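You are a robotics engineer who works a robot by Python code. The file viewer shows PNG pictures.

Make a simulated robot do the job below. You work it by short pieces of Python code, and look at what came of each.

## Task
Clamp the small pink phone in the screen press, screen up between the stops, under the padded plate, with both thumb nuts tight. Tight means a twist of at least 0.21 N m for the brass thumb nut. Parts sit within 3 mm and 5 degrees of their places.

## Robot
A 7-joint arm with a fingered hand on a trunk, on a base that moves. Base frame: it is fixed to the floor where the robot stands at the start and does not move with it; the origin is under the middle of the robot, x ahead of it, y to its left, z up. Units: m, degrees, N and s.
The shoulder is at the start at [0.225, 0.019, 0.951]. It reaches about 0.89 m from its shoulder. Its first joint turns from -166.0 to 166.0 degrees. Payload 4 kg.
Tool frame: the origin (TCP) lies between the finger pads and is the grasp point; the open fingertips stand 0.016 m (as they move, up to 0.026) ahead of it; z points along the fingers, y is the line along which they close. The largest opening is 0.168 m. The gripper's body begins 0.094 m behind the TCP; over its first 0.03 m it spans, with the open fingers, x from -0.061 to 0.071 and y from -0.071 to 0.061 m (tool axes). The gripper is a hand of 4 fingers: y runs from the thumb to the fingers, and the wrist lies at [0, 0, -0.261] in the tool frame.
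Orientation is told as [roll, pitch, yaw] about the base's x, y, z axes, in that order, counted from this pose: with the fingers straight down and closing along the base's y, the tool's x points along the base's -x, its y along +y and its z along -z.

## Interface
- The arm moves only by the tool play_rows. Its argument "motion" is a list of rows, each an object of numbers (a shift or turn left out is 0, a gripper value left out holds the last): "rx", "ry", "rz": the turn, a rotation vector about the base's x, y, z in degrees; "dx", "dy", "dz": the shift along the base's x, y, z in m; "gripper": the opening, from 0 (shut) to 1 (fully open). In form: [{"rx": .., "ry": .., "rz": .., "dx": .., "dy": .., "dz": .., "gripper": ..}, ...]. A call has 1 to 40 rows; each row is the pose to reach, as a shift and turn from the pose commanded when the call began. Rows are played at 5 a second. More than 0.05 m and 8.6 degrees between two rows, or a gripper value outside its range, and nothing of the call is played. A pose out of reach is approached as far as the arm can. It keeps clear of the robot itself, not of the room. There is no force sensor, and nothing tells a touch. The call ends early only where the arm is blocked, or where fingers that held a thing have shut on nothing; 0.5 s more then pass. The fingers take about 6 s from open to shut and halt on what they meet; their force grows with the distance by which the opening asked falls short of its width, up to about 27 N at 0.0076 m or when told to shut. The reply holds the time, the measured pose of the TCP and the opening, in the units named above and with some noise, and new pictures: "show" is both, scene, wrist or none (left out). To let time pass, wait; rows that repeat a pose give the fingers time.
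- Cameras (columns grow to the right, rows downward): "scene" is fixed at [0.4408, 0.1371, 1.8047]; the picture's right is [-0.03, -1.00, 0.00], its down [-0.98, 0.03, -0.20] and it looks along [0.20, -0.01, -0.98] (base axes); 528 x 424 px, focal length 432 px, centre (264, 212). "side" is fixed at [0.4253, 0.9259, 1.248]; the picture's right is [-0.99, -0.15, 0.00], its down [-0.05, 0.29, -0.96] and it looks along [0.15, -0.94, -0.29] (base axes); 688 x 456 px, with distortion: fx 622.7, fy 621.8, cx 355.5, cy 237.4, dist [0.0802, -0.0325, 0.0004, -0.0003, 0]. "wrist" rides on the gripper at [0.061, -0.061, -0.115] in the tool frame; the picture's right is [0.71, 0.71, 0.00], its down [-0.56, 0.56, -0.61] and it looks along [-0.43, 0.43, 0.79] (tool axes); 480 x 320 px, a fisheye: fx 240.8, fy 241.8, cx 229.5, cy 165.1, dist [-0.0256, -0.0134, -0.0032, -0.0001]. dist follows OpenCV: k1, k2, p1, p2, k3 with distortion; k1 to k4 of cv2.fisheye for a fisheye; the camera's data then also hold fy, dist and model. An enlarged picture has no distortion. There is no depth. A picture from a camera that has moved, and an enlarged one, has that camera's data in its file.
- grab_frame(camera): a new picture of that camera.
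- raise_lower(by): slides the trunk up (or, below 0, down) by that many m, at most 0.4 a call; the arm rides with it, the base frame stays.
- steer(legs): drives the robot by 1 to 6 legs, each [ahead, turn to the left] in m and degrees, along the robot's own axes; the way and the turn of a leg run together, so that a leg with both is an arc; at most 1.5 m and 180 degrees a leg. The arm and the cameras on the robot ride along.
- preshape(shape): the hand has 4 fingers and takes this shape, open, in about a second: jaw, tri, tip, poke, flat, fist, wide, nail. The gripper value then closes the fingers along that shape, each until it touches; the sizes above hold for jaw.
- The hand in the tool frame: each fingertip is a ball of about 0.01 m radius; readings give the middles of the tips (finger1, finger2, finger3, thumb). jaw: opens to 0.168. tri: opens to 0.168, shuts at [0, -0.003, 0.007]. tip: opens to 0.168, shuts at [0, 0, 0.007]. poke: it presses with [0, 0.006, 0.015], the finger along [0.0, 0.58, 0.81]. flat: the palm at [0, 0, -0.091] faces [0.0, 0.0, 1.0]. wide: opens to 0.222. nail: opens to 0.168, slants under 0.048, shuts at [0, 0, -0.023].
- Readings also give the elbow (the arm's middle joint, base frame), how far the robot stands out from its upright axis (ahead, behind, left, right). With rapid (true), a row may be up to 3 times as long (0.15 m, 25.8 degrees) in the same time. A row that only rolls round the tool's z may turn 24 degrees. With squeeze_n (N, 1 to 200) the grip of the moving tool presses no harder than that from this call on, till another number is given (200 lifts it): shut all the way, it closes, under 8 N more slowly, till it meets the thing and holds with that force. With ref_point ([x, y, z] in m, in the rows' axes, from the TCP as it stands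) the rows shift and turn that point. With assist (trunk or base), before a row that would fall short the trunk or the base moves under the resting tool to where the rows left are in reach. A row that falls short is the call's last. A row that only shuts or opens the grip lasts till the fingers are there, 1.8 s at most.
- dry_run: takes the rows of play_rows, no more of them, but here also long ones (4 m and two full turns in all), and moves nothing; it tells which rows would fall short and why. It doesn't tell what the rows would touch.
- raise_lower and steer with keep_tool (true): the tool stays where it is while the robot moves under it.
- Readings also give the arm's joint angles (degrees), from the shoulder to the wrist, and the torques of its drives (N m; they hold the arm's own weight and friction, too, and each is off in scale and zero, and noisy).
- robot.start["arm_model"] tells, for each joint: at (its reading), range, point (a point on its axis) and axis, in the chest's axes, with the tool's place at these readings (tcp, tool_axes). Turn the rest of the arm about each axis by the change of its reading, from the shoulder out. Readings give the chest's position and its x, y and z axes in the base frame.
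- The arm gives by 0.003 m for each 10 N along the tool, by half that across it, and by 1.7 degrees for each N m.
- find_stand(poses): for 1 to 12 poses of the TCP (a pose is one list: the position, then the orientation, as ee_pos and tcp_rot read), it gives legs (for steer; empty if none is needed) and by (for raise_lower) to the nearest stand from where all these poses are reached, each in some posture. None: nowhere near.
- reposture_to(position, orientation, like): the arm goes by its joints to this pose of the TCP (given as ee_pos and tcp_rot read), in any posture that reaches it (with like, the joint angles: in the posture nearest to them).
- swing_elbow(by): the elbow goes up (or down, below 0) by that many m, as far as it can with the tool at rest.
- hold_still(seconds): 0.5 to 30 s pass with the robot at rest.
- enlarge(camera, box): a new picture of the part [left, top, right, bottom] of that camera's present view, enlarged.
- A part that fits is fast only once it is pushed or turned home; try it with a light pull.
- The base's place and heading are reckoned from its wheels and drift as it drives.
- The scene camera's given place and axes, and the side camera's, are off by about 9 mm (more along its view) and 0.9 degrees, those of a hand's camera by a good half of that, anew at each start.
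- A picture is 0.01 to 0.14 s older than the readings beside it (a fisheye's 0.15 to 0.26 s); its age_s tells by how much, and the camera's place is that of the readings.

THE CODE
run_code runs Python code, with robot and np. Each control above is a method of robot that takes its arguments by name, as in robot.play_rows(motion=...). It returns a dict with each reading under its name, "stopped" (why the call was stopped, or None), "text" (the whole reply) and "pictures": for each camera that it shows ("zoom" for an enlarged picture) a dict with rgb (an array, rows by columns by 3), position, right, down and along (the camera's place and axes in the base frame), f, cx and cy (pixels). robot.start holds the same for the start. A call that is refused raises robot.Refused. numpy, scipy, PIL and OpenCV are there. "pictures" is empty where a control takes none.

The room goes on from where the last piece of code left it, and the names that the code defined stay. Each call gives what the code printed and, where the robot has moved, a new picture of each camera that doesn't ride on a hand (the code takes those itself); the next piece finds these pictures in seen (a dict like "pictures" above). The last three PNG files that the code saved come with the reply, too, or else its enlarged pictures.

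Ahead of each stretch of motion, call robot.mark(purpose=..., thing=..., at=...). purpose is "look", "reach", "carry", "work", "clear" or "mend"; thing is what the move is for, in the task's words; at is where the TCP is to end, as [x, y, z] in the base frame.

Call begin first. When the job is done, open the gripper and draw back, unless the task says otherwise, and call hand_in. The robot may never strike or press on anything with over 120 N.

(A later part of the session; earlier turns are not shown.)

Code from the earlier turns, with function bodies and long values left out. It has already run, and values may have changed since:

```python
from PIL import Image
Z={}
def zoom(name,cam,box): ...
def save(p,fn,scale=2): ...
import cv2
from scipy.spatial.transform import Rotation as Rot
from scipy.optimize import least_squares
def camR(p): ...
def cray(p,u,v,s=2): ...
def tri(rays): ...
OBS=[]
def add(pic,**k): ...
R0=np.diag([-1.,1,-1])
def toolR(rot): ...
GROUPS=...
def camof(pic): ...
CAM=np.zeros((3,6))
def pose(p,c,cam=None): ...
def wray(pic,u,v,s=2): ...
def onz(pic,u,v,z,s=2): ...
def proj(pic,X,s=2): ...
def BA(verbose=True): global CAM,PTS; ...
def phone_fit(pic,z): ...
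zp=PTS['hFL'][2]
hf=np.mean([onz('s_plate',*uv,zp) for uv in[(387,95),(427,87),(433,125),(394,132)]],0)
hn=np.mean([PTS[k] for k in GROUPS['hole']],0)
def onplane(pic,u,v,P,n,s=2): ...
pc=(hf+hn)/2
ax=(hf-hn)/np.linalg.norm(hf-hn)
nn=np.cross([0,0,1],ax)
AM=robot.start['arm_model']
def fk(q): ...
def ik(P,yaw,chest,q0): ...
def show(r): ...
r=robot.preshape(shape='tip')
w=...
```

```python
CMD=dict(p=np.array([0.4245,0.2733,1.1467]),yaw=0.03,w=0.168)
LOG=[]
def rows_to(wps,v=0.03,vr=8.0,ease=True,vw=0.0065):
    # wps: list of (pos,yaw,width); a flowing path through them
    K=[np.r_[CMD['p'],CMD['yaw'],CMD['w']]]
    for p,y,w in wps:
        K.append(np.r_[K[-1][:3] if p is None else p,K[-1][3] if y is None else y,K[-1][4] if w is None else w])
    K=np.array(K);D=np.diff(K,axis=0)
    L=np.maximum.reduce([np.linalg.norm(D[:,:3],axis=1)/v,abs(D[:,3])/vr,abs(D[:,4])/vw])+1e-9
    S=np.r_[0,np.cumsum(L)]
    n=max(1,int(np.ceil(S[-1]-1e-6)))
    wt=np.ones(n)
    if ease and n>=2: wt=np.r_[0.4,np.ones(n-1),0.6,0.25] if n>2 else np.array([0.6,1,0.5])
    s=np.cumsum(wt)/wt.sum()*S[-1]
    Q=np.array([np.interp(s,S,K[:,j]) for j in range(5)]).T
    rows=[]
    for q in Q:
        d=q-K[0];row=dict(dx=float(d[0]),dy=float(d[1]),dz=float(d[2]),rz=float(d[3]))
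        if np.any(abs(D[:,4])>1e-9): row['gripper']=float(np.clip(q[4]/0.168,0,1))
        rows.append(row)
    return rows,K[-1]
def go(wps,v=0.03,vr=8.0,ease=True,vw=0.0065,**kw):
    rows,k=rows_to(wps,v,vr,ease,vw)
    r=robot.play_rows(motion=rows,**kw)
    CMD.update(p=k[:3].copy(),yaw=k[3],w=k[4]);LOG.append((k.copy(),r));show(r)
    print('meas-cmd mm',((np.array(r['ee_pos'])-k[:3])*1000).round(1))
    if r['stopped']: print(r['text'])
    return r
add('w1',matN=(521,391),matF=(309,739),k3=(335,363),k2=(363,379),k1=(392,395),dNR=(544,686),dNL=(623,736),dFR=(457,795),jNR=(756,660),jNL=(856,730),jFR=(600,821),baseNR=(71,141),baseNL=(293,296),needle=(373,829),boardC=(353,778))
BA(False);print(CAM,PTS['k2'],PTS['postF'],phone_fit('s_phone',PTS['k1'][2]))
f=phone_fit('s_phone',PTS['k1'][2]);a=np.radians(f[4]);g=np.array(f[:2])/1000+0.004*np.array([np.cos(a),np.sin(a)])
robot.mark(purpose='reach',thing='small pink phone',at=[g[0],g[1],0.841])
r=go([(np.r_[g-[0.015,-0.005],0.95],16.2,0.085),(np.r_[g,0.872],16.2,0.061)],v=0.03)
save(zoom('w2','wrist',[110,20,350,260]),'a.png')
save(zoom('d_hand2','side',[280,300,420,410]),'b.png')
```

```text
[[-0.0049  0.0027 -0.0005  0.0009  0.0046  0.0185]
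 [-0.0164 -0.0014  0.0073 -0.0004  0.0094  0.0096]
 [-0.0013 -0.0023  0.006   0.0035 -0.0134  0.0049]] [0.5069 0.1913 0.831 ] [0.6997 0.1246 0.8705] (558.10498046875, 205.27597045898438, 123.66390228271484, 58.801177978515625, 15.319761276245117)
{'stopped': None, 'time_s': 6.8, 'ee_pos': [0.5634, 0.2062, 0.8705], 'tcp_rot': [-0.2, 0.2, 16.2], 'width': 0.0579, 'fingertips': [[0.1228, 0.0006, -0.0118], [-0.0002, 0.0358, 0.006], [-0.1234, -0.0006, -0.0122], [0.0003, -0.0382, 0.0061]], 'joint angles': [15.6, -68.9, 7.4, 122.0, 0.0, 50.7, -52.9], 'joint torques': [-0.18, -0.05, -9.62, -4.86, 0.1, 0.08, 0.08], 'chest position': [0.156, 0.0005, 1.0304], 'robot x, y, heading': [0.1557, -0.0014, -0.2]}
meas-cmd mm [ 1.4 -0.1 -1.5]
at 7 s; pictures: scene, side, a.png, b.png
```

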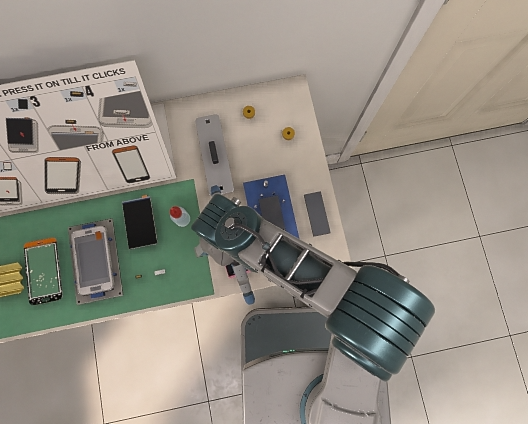

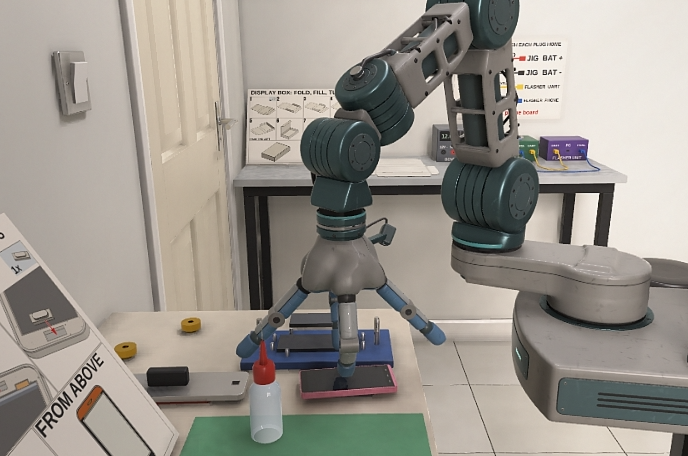

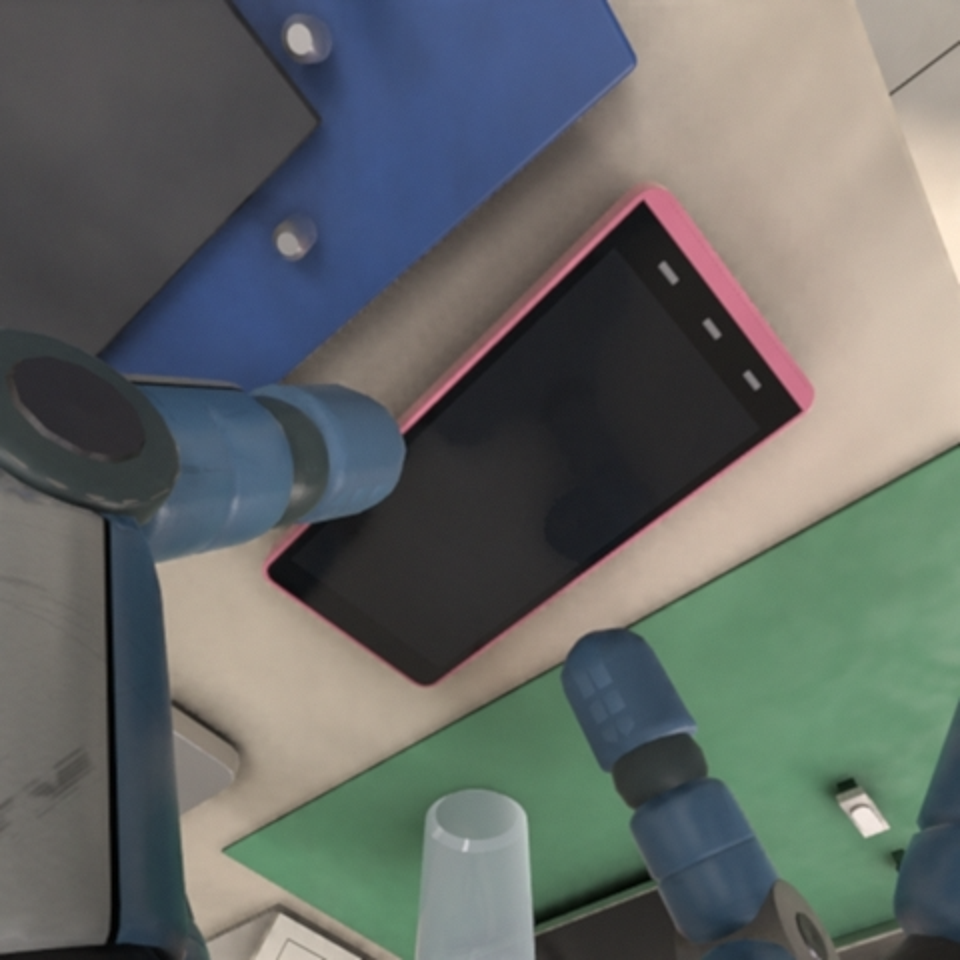

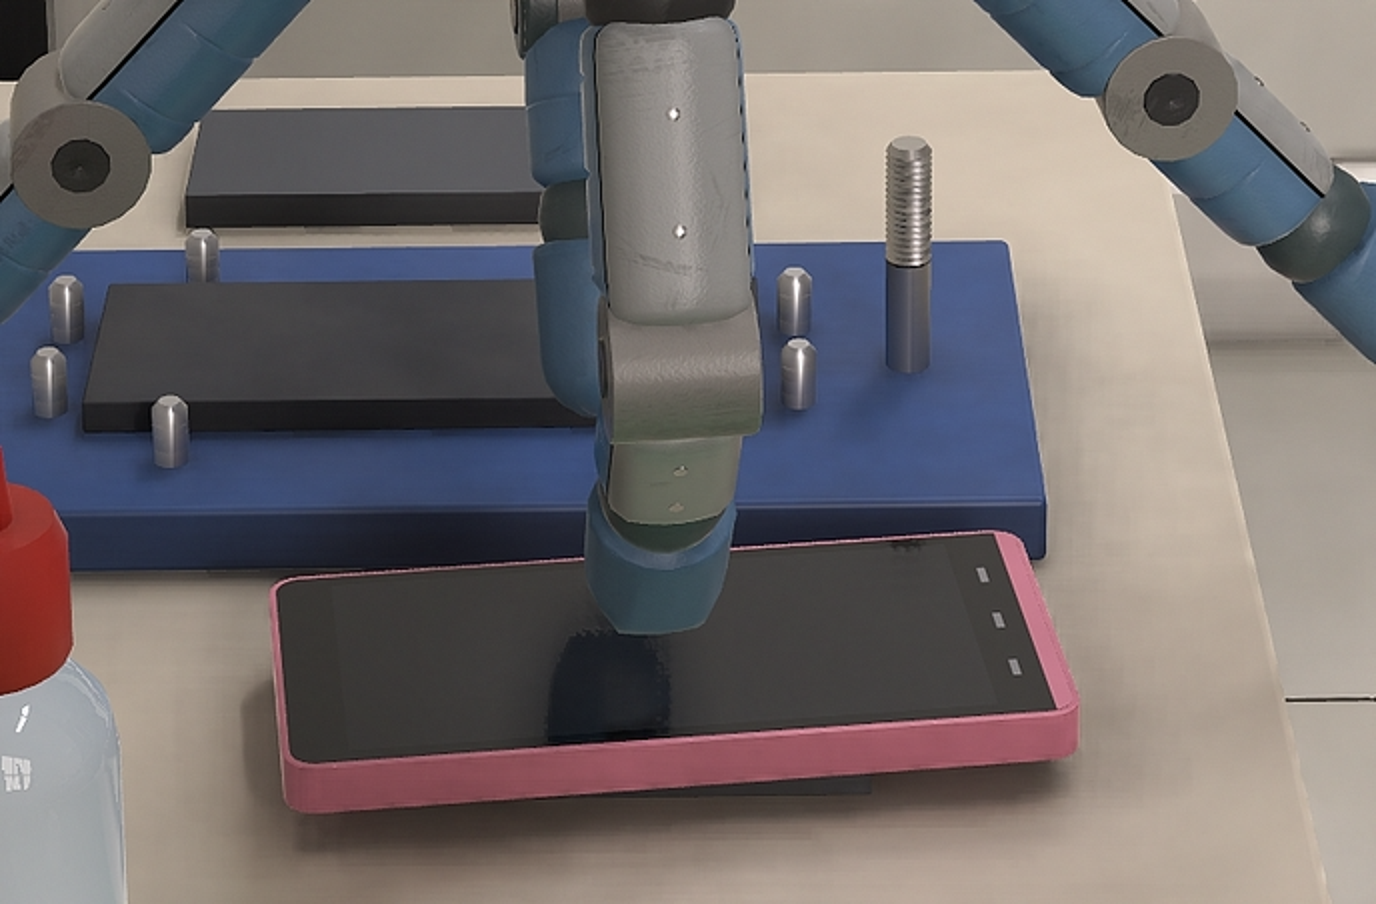

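```python
from scipy.sparse import lil_matrix
WC=np.array([0.061,-0.061,-0.115])
_al=np.array([-0.4348,0.4348,0.7886]);_al/=np.linalg.norm(_al);_r=np.array([1,1,0])/2**.5
WR=np.array([_r,np.cross(_al,_r),_al]).T
def tool_from_pic(p):
    R=camR(p)@WR.T; return np.array(p['position'])-R@WC,R
def rpy(R): return Rot.from_matrix(R@R0).as_euler('xyz',degrees=True)
for k in['w0','w1','w2']:
    t,R=tool_from_pic(Z[k]);print(k,t,rpy(R))
ST={};PST={'w0':0,'w0tips':0,'w1':1,'w2':2};TOOLPT={}
def station(k,pic,extra):
    L=[tool_from_pic(Z[pic])]+[(np.array(p),toolR(r)) for p,r in extra]
    ST[k]=dict(p=np.mean([l[0] for l in L],0),R=Rot.from_matrix([l[1] for l in L]).mean().as_matrix(),n=len(L),x=np.zeros(6))
    PST[pic]=k
station(0,'w0',[([0.2692,0.2731,1.1468],[.1,-.1,0]),([0.2691,0.2734,1.1462],[0,-.05,0])])
station(1,'w1',[([0.4246,0.2733,1.1465],[.1,0,.1]),([0.4245,0.2752,1.1465],[.1,-.1,.1])])
station(2,'w2',[(r['ee_pos'],r['tcp_rot'])])
for n,t in zip(['t0f1','t0f2','t0f3','t0th'],robot.start['fingertips']): TOOLPT[n]=(0,np.array(t))
for n,t in zip(['t1f1','t1f2','t1f3'],[[0.1222,0.0005,-0.0106],[-0.0006,0.0931,0.0076],[-0.1225,0.0008,-0.0107]]): TOOLPT[n]=(1,np.array(t))
TOOLPT['t2f2']=(2,np.array(r['fingertips'][1]));TOOLPT['t2th']=(2,np.array(r['fingertips'][3]))
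add('d_hand1',t1f3=(101,591),t1f2=(665,765),t1f1=(1260,612));add('s_hand1',t1f3=(606,162))
add('w2',t2f2=(613,680),t2th=(338,449),k3=(668,272),k2=(711,328),k1=(752,380),G=(298,39),E=(288,243),bedNL=(320,121),baseNL=(636,62),matF=(221,851),boardC=(281,913))
add('d_hand2',t2f2=(657,572))
def stpose(k,x=None):
    s=ST[k];x=s['x'] if x is None else x
    return s['p']+x[:3],Rot.from_rotvec(x[3:]).as_matrix()@s['R']
def ppose(pic,cam=None,sx=None):
    cam=CAM if cam is None else cam;c=camof(pic)
    if c==2 and pic in PST:
        t,Rt=stpose(PST[pic],None if sx is None else sx[PST[pic]]);o=t+Rt@WC;R=Rt@WR
    else: o=np.array(Z[pic]['position']);R=camR(Z[pic])
    return o+R@cam[c,:3],R@Rot.from_rotvec(cam[c,3:]).as_matrix()
def wray(pic,u,v,s=2):
    o,R=ppose(pic); return o,R@cray(Z[pic],u,v,s)
def proj(pic,X,s=2):
    p=Z[pic];o,R=ppose(pic); x=(np.array(X)-o)@R
    return (x[...,:2]/x[...,2:]*p['f']+[p['cx'],p['cy']])*s
def BA(verbose=True,showpts=()):
    global CAM,PTS
    names=[n for n in dict.fromkeys(o[1] for o in OBS) if n not in TOOLPT]; idx={n:i for i,n in enumerate(names)}
    X0=np.array([PTS[n] if n in PTS else tri([wray(p,u,v) for p,m,u,v in OBS if m==n])[0] for n in names])
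    cr=np.array([cray(Z[p],u,v) for p,n,u,v in OBS]);cr=cr[:,:2]/cr[:,2:]
    sk=list(ST);n0=18+6*len(sk);pics=list(set(o[0] for o in OBS))
    spx=np.array([(1.2 if o[0][0]=='w' else 0.8)/Z[o[0]]['f'] for o in OBS]);sm=np.array([0.001 if o[1] in TOOLPT else 0.0004 if o[1].startswith('base') else 0.00012 for o in OBS])
    def res(x):
        cam=x[:18].reshape(3,6);sx=dict(zip(sk,x[18:n0].reshape(-1,6)));X=x[n0:].reshape(-1,3)
        P={p:ppose(p,cam,sx) for p in pics};S={k:stpose(k,sx[k]) for k in sk}
        Y=np.array([((X[idx[n]] if n in idx else S[TOOLPT[n][0]][0]+S[TOOLPT[n][0]][1]@TOOLPT[n][1])-P[p][0])@P[p][1] for p,n,u,v in OBS])
        out=list(((Y[:,:2]/Y[:,2:]-cr)/np.hypot(spx,sm/Y[:,2])[:,None]).ravel())
        for g in GROUPS.values():
            z=X[[idx[n] for n in g],2];out+=list((z-z.mean())/0.0001)
        for c,k in enumerate([1,1,0.55]):
            out+=list(cam[c,:3]/(k*np.array([.005,.005,.01])))+list(cam[c,3:]/np.radians(0.55*k))
        for k in sk:
            s=np.r_[[0.0007]*3,[0.0018]*3]/ST[k]['n']**.5
            if k==0: s[[0,1,5]]=[0.004,0.004,0.008]
            out+=list(sx[k]/s)
        return np.array(out)
    s=least_squares(res,np.r_[CAM.ravel(),np.ravel([ST[k]['x'] for k in sk]),X0.ravel()],x_scale=0.001,max_nfev=12)
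    CAM=s.x[:18].reshape(3,6);PTS={n:s.x[n0+3*i:n0+3+3*i] for n,i in idx.items()}
    for k,x in zip(sk,s.x[18:n0].reshape(-1,6)): ST[k]['x']=x
    C=np.sqrt(np.diag(np.linalg.inv(s.jac.T@s.jac)))
    if verbose:
        print('cost',s.cost,len(s.fun)-len(s.x));print(np.c_[CAM[:,:3]*1000,np.degrees(CAM[:,3:])].round(2))
        for k in sk: print('st',k,(ST[k]['x'][:3]*1000).round(2),np.degrees(ST[k]['x'][3:]).round(2))
        for i,o in enumerate(OBS):
            if np.hypot(*s.fun[2*i:2*i+2])>1.5: print('res',o,s.fun[2*i:2*i+2])
        for n in showpts: i=idx[n];print(n,PTS[n],C[n0+3*i:n0+3+3*i])
BA(showpts=['k2','postF','postN','bedNL','baseNL','matF','nut1','nut2','E'])
print(phone_fit('s_phone',PTS['k1'][2]),stpose(2)[0],rpy(stpose(2)[1]),CMD)
```

```text
w0 [0.2691 0.2737 1.1464] [ 0.0075 -0.0581  0.0714]
w1 [0.4246 0.2719 1.1471] [-0.0525 -0.0516 -0.0541]
w2 [0.5642 0.2056 0.8711] [ 0.0591  0.0318 16.1558]
cost 36.89565230895991 170
[[-8.17  0.48  2.87  0.01  0.19  0.3 ]
 [-8.49 -1.24  8.13 -0.03 -0.17  0.32]
 [-2.47 -1.7   7.03  0.31 -0.34 -0.4 ]]
st 0 [ 1.26 -0.89 -0.02] [ 0.01  0.02 -0.02]
st 1 [-0.04 -0.26 -0.07] [-0.02 -0.02 -0.  ]
st 2 [-0.04  0.33  0.14] [-0.01  0.01  0.01]
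res ('d_hand0', 't0f2', 1114, 755) [-1.6186  0.583 ]
res ('s_hand0', 't0f3', 606, 138) [-0.3698  2.1327]
res ('w0tips', 't0th', 170, 330) [ 1.6935 -0.2475]
res ('w0tips', 't0f1', 765, 333) [-2.3803  0.2711]
res ('w1', 'baseNL', 293, 296) [-1.709   0.3589]
res ('d_hand1', 't1f1', 1260, 612) [ 1.3753 -0.9542]
res ('d_hand2', 't2f2', 657, 572) [ 0.6739 -1.3834]
k2 [0.5081 0.1937 0.8326] [0.0006 0.0007 0.0008]
postF [0.7008 0.1299 0.8719] [0.0008 0.0009 0.0009]
postN [0.5338 0.1016 0.8719] [0.0007 0.0008 0.0009]
bedNL [0.5557 0.1287 0.8354] [0.0007 0.0007 0.0009]
baseNL [0.5053 0.1474 0.8292] [0.0007 0.0007 0.001 ]
matF [0.7285 0.2987 0.8189] [0.0009 0.0009 0.0009]
nut1 [0.8887 0.1642 0.8329] [0.0012 0.0012 0.001 ]
nut2 [0.8308 0.0714 0.8329] [0.0012 0.0012 0.0011]
E [0.5699 0.1408 0.8407] [0.0007 0.0007 0.0009]
(558.858154296875, 208.31085205078125, 123.07135772705078, 58.52376937866211, 16.07008171081543) [0.5638 0.2062 0.871 ] [-0.0791  0.1314 16.1926] {'p': array([0.562 , 0.2063, 0.872 ]), 'yaw': np.float64(16.2), 'w': np.float64(0.061)}
at 7 s; pictures: none, as the robot has not moved
```

```python
t,Rt=stpose(2)
def T(X,k=None): 
    t,Rt=stpose(max(ST) if k is None else k); return (np.array(X)-t)@Rt
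zt=PTS['k1'][2]
for uv in [(640,202),(520,322),(420,425),(300,534),(800,416),(600,565),(445,677),(300,600),(400,676),(690,212),(790,360)]:
    print(uv,(T(onz('w2',*uv,zt))*1000).round(1))
for uv in [(290,376),(500,188)]: print('base',(T(onz('w2',*uv,PTS['baseNL'][2]))*1000).round(1))
for n,uv in [('f2 dip',(660,769)),('f2 pip',(770,945)),('th dip',(258,466))]: print(n,(T(onplane('w2',*uv,t,Rt[:,0]))*1000).round(1))
# phone thickness, table, riser from side view
f=phone_fit('s_phone',zt);a=np.radians(f[4]);pc=np.r_[np.array(f[:2])/1000,zt];pn=np.array([-np.sin(a),np.cos(a),0])
for uv in[(660,774),(660,827)]: print(onplane('d_pressR',*uv,pc+0.029*pn,pn))
bn=np.array([-0.1675,0.9859,0])
for uv in[(100,538),(100,596)]: print('base side',onplane('d_pressR',*uv,PTS['baseNL'],bn))
save(zoom('w2b','wrist',[150,95,300,215]),'a.png');PST['w2b']=2
```

```text
(640, 202) [ 60.1 -24.3  38.5]
(520, 322) [ 30.7 -24.   38.5]
(420, 425) [  0.8 -23.3  38.4]
(300, 534) [-39.8 -24.7  38.3]
(800, 416) [59.5 31.9 38.5]
(600, 565) [ 5.1 32.1 38.3]
(445, 677) [-49.   31.5  38.2]
(300, 600) [-55.9 -12.8  38.3]
(400, 676) [-57.6  22.6  38.2]
(690, 212) [ 65.5 -16.7  38.5]
(790, 360) [64.2 19.8 38.5]
base [-11.8 -49.1  41.8]
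base [ 43.6 -43.1  41.9]
f2 dip [  0.   47.6 -12.3]
f2 pip [  0.   73.9 -38.5]
th dip [  0.  -48.8 -14.4]
[0.5519 0.2365 0.8328]
[0.552  0.2365 0.8241]
base side [0.6529 0.1725 0.8288]
base side [0.6533 0.1725 0.8184]
at 7 s; pictures: a.png
```

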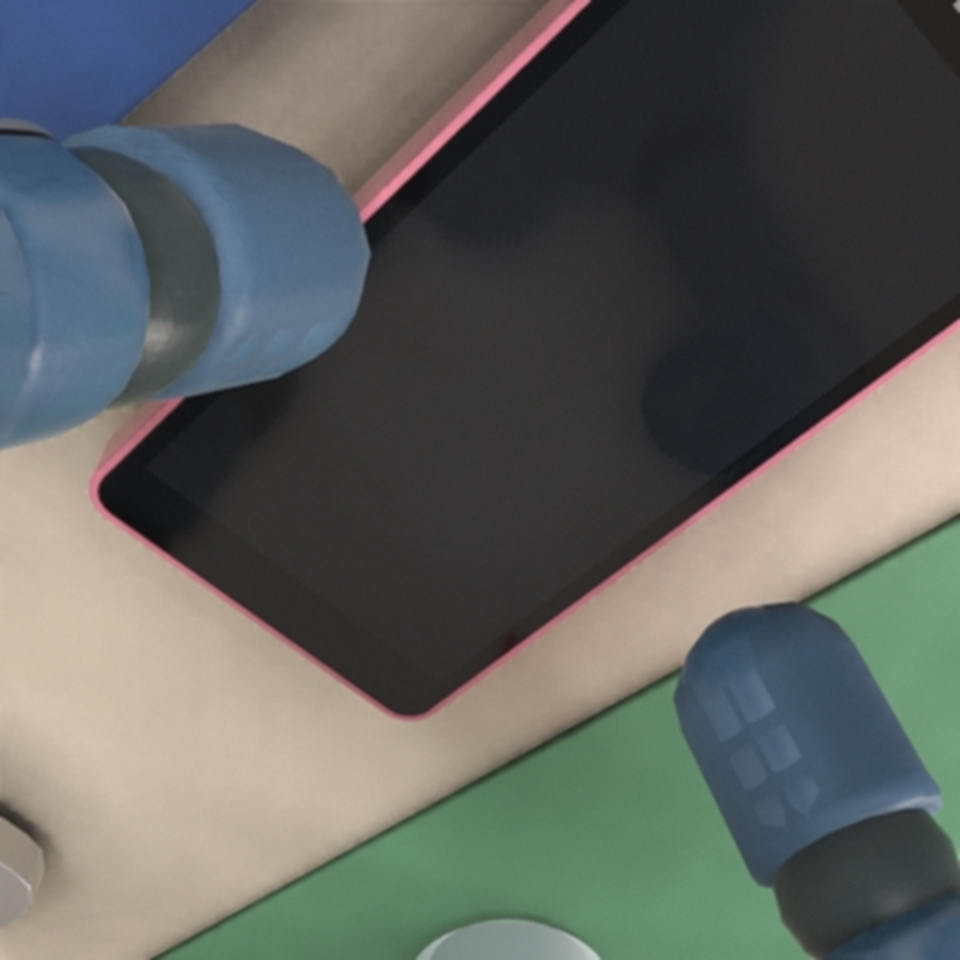

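```python
p2=CMD['p'].copy();ty=np.array([-np.sin(np.radians(16.2)),np.cos(np.radians(16.2)),0])
robot.mark(purpose='reach',thing='small pink phone',at=list(p2+0.005*ty+[0,0,-0.035]))
r=go([(p2+0.005*ty+[0,0,-0.019],16.1,0.068)],v=0.008)
th=r['fingertips'][3][1];f2=r['fingertips'][1][1];sh=-0.0362-th
print(sh,f2+sh)
if f2+sh>0.0425:
    r=go([(p2+sh*ty+[0,0,-0.023],None,None),(p2+sh*ty+[0,0,-0.035],None,None)],v=0.005)
save(zoom('w3','wrist',[110,20,350,260]),'a.png')
save(zoom('d_hand3','side',[280,300,420,410]),'b.png')
```

```text
{'stopped': None, 'time_s': 8.4, 'ee_pos': [0.5615, 0.212, 0.8526], 'tcp_rot': [-0.2, 0.1, 16.2], 'width': 0.0664, 'fingertips': [[0.1235, 0.0006, -0.0123], [0.0002, 0.0429, 0.0069], [-0.124, 0.0002, -0.0122], [0.0004, -0.0443, 0.0069]], 'joint angles': [15.0, -69.0, 10.0, 123.1, 0.1, 47.0, -52.2], 'joint torques': [-0.81, 0.83, -9.64, -5.23, 0.02, 0.27, -0.01], 'chest position': [0.1559, 0.0005, 1.0304], 'robot x, y, heading': [0.1557, -0.0014, -0.2]}
meas-cmd mm [ 0.9  0.9 -0.4]
0.008099999999999996 0.051
{'stopped': None, 'time_s': 9.9, 'ee_pos': [0.5602, 0.2131, 0.8376], 'tcp_rot': [-0.2, 0.1, 16.2], 'width': 0.067, 'fingertips': [[0.1235, 0.0006, -0.0123], [0.0002, 0.0429, 0.0069], [-0.124, 0.0002, -0.0122], [0.0004, -0.0443, 0.0069]], 'joint angles': [14.6, -69.0, 12.2, 123.7, 0.1, 44.1, -51.8], 'joint torques': [-0.39, 0.22, -9.33, -3.86, 0.01, 0.06, 0.02], 'chest position': [0.1558, 0.0003, 1.0305], 'robot x, y, heading': [0.1557, -0.0014, -0.2]}
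meas-cmd mm [ 0.5 -1.   0.6]
at 10 s; pictures: scene, side, a.png, b.png
```

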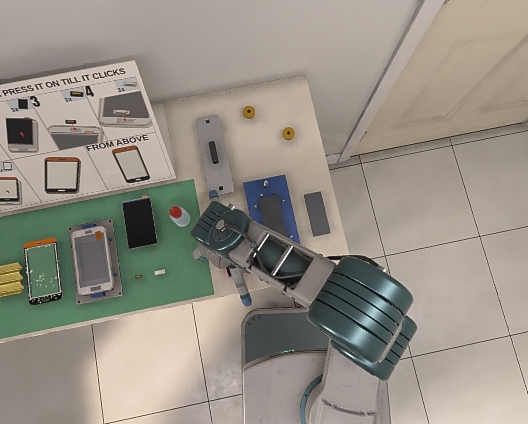

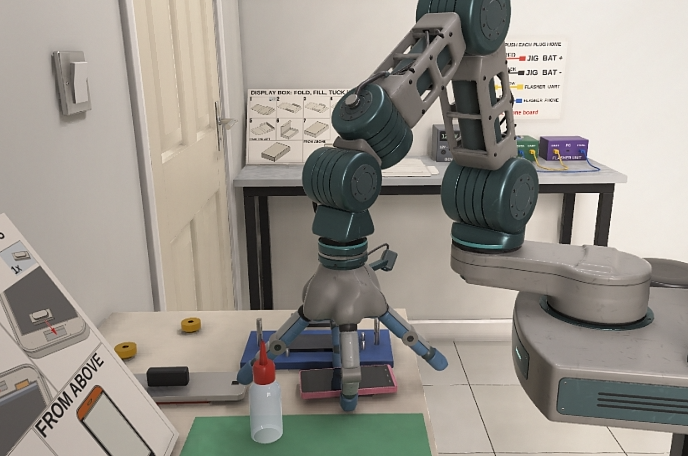

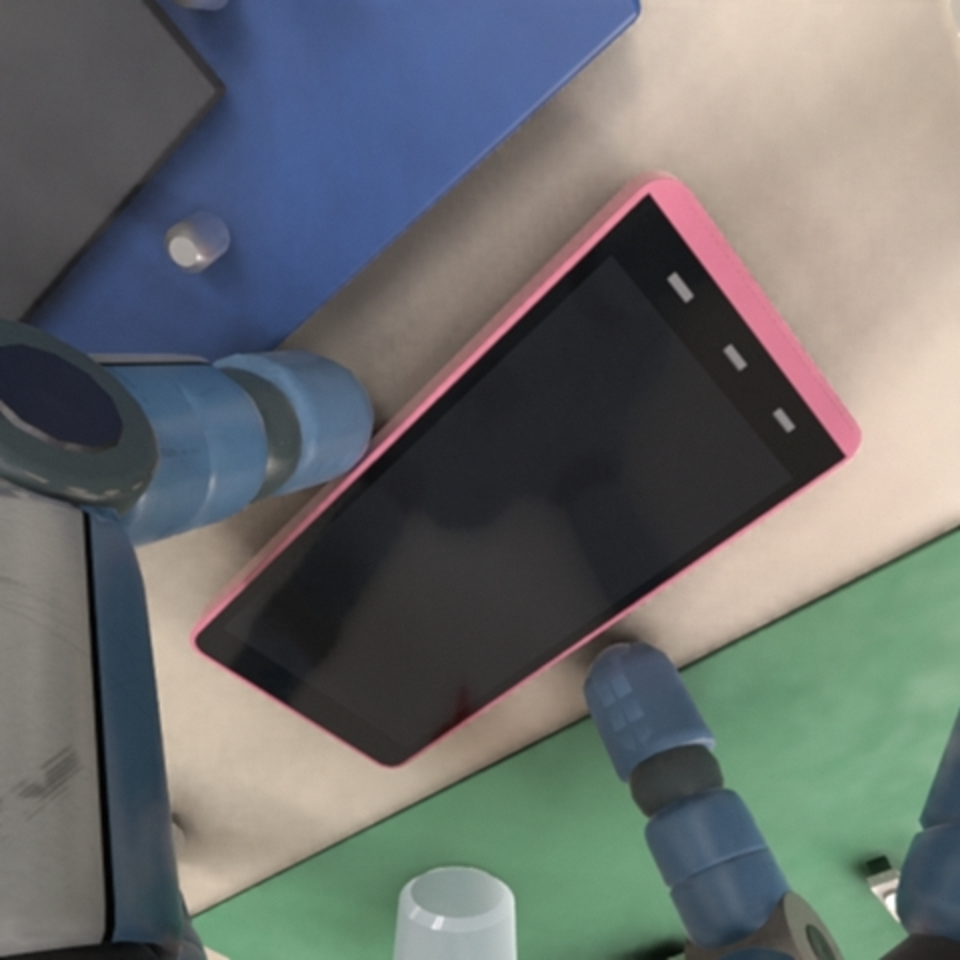

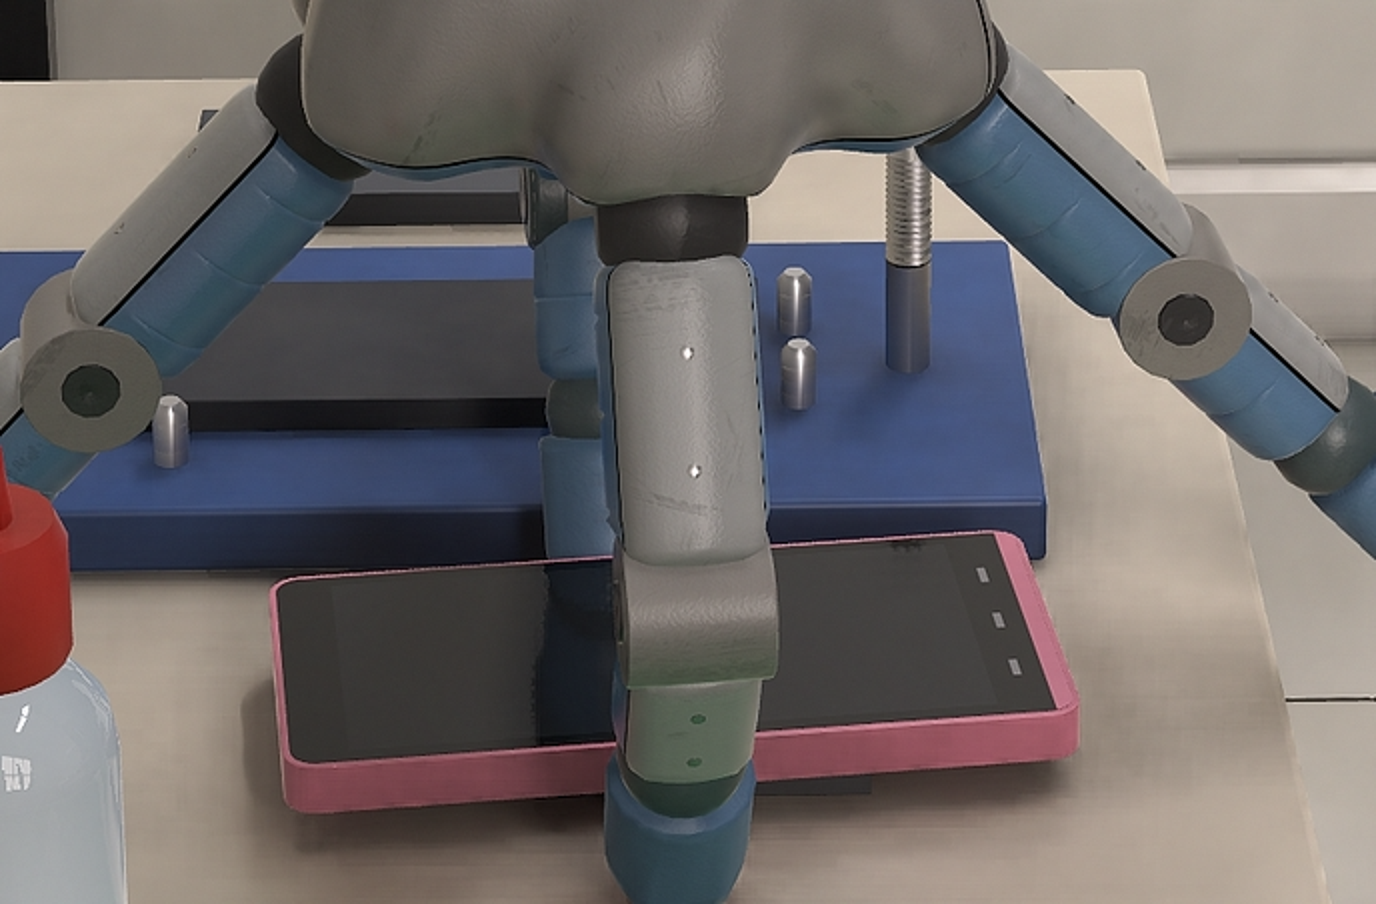

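```python
station(3,'w3',[(r['ee_pos'],r['tcp_rot'])])
TOOLPT['t3f2']=(3,np.array(r['fingertips'][1]));TOOLPT['t3th']=(3,np.array(r['fingertips'][3]))
add('w3',k3=(680,287),k2=(735,357),k1=(784,420),E=(182,251),bedNL=(223,90),t3f2=(633,692),t3th=(306,418))
def play(rows,**kw):
    r=robot.play_rows(motion=rows,**kw);l=rows[-1]
    CMD['p']=CMD['p']+[l.get('dx',0),l.get('dy',0),l.get('dz',0)];CMD['yaw']+=l.get('rz',0)
    for x in rows:
        if 'gripper' in x: CMD['w']=x['gripper']*0.168
    LOG.append((np.r_[CMD['p'],CMD['yaw'],CMD['w']],r));show(r);print('meas-cmd mm',((np.array(r['ee_pos'])-CMD['p'])*1000).round(1))
    if r['stopped']: print(r['text'])
    return r
def row(d=(0,0,0),rz=0,w=None):
    x=dict(dx=float(d[0]),dy=float(d[1]),dz=float(d[2]),rz=float(rz))
    if w is not None: x['gripper']=float(w/0.168)
    return x
r=play([row(-0.0005*ty,w=0.063),row(-0.002*ty,w=0.058),row(-0.0035*ty,w=0.053),row(-0.0035*ty,w=0)],squeeze_n=12)
save(zoom('w4','wrist',[110,20,350,260]),'a.png')
save(zoom('d_hand4','side',[280,300,420,410]),'b.png')
```

```text
{'stopped': None, 'time_s': 11.4, 'ee_pos': [0.5604, 0.2113, 0.8355], 'tcp_rot': [-0.1, 0.1, 16.2], 'width': 0.0579, 'fingertips': [[0.1044, 0.0007, 0.0025], [0.0, 0.0343, 0.0045], [-0.1045, 0.0002, 0.0019], [0.0009, -0.037, 0.0066]], 'joint angles': [15.0, -69.1, 12.0, 124.3, 0.0, 43.8, -52.1], 'joint torques': [0.06, 0.63, -10.15, -4.41, 0.1, 0.36, 0.04], 'chest position': [0.1559, 0.0005, 1.0305], 'robot x, y, heading': [0.1557, -0.0014, -0.1]}
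meas-cmd mm [-0.3  0.5 -1.5]
at 11 s; pictures: scene, side, a.png, b.png
```

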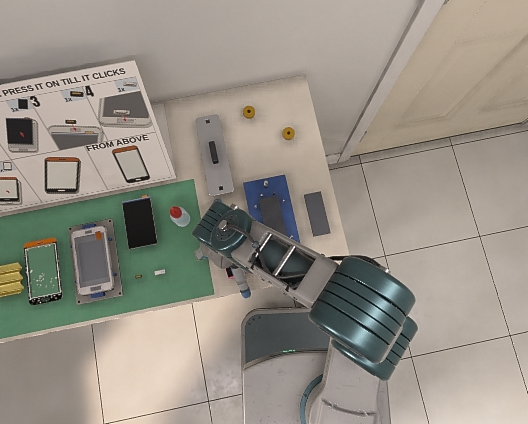

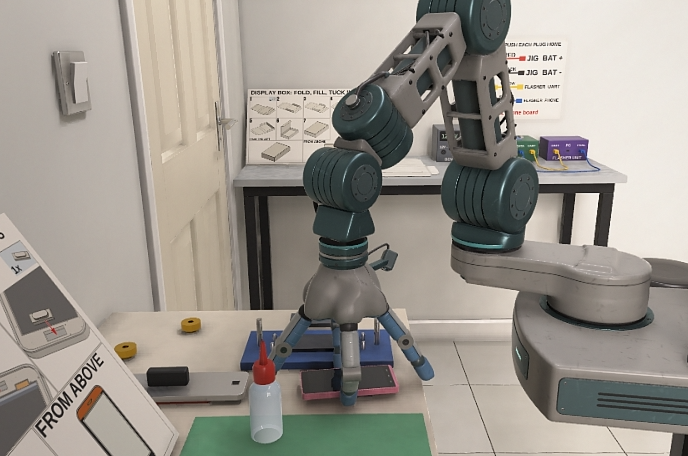

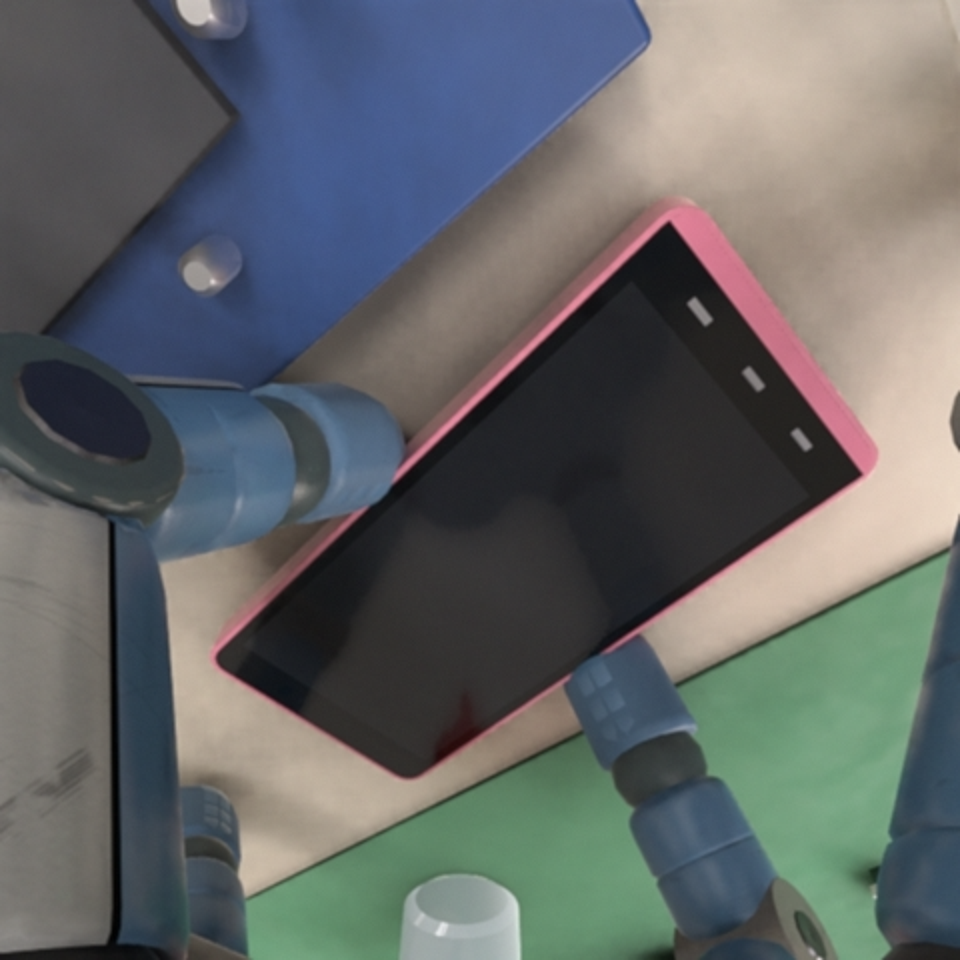

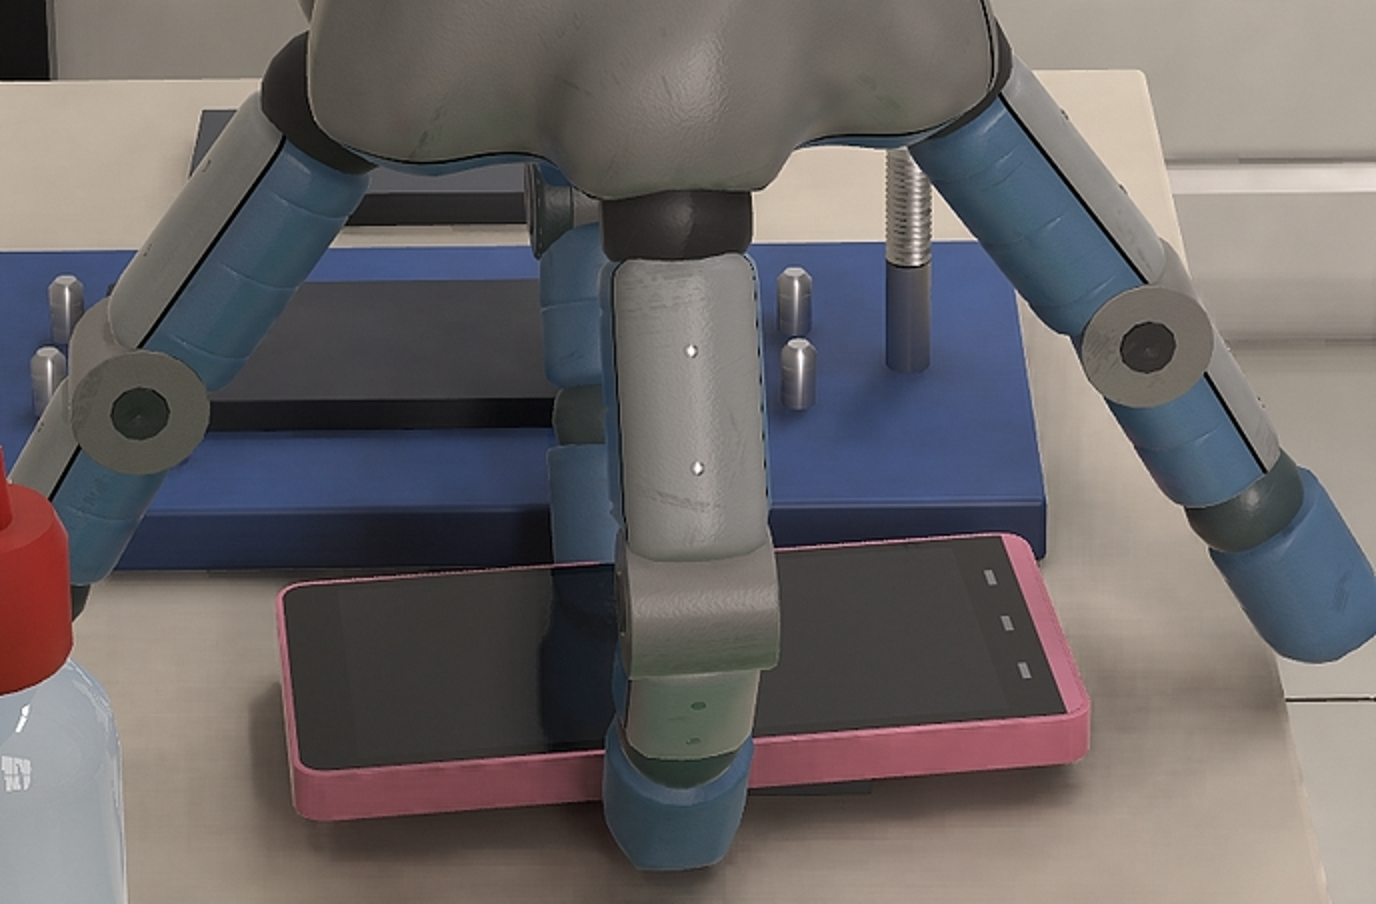

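```python
station(4,'w4',[(r['ee_pos'],r['tcp_rot'])])
add('w4',E=(197,276),bedNL=(237,116),baseNL=(651,38))
r=play([row(w=0.052)],squeeze_n=200)
save(zoom('d_hand5','side',[260,290,440,410]),'b.png')
```

```text
{'stopped': None, 'time_s': 12.1, 'ee_pos': [0.5604, 0.2111, 0.8354], 'tcp_rot': [0.0, 0.0, 16.2], 'width': 0.057, 'fingertips': [[0.1001, 0.0001, 0.0037], [0.0, 0.0343, 0.0045], [-0.103, -0.0003, 0.0028], [-0.0002, -0.0357, 0.0063]], 'joint angles': [15.0, -69.1, 12.0, 124.3, 0.0, 43.8, -52.1], 'joint torques': [-0.14, 0.53, -9.69, -4.5, 0.17, 0.32, 0.04], 'chest position': [0.1559, 0.0005, 1.0304], 'robot x, y, heading': [0.1557, -0.0014, -0.2]}
meas-cmd mm [-0.3  0.3 -1.6]
at 12 s; pictures: scene, side, b.png
```

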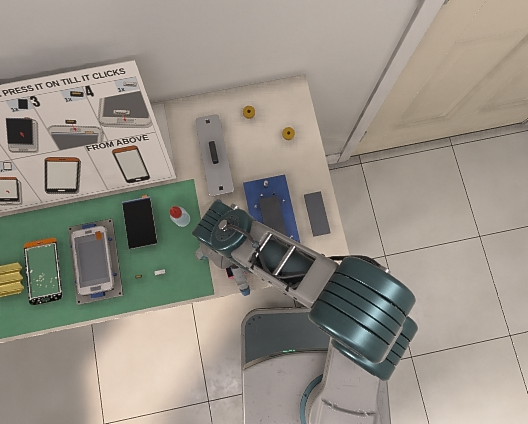

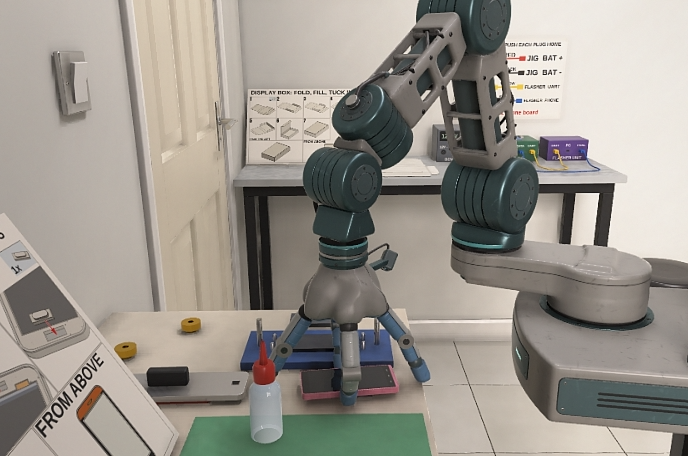

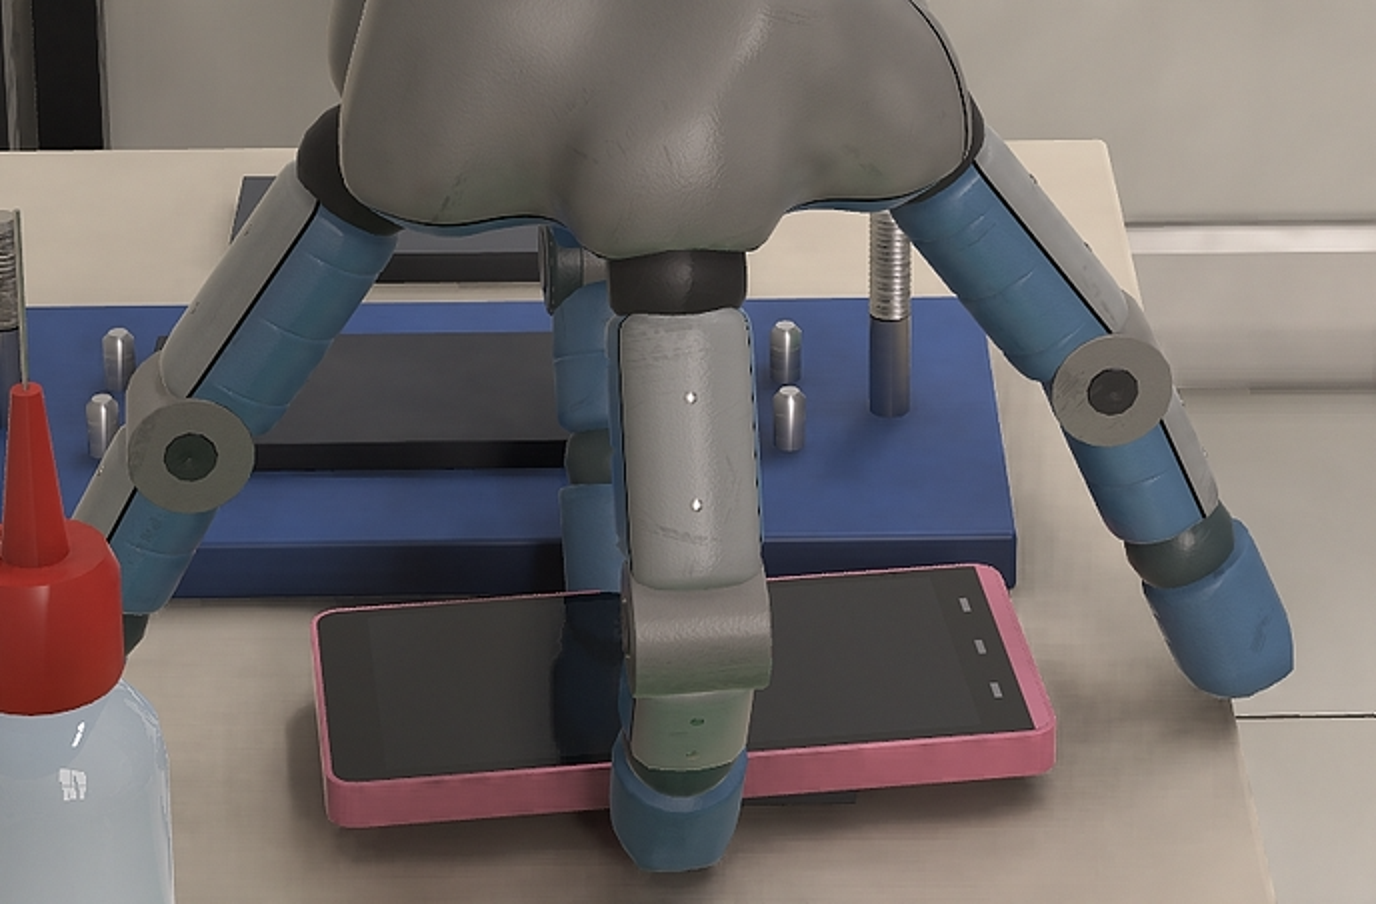

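```python
r=play([row(w=0.052),row(w=0.052)],squeeze_n=4)
```

```text
{'stopped': None, 'time_s': 13.0, 'ee_pos': [0.5604, 0.211, 0.8359], 'tcp_rot': [-0.1, 0.0, 16.2], 'width': 0.0562, 'fingertips': [[0.0969, 0.0006, 0.0043], [-0.0007, 0.0366, 0.0062], [-0.0998, -0.0006, 0.0042], [-0.0004, -0.0365, 0.0058]], 'joint angles': [15.0, -69.1, 11.9, 124.3, 0.0, 43.9, -52.1], 'joint torques': [-0.15, 0.52, -9.59, -4.19, 0.11, 0.28, 0.03], 'chest position': [0.1559, 0.0004, 1.0305], 'robot x, y, heading': [0.1557, -0.0014, -0.2]}
meas-cmd mm [-0.3  0.2 -1.1]
at 13 s; pictures: scene, side
```

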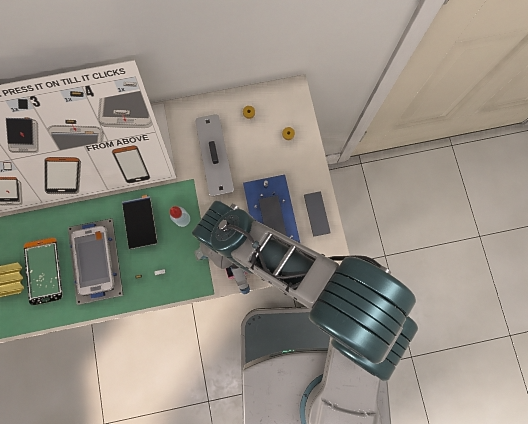

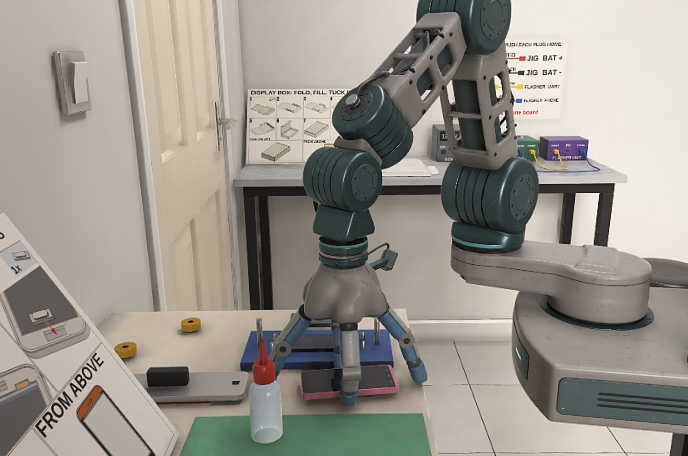

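```python
import time
a=zoom('d_t1','side',[330,310,444,400]);time.sleep(2.5);b=zoom('d_t2','side',[330,310,444,400])
Image.fromarray(np.hstack([a['rgb'],b['rgb']])).save('a.png')
save(zoom('w5','wrist',[110,20,350,260]),'b.png')
print(robot.dry_run(motion=[row((0,0,0.04))])['text'])
```

```text
every row is in reach
fingertips at the last pose, as now bent (base frame): [[0.468, 0.184, 0.872], [0.551, 0.246, 0.871], [0.657, 0.239, 0.873], [0.572, 0.176, 0.871]]
at 13 s; pictures: scene, side, a.png, b.png
```

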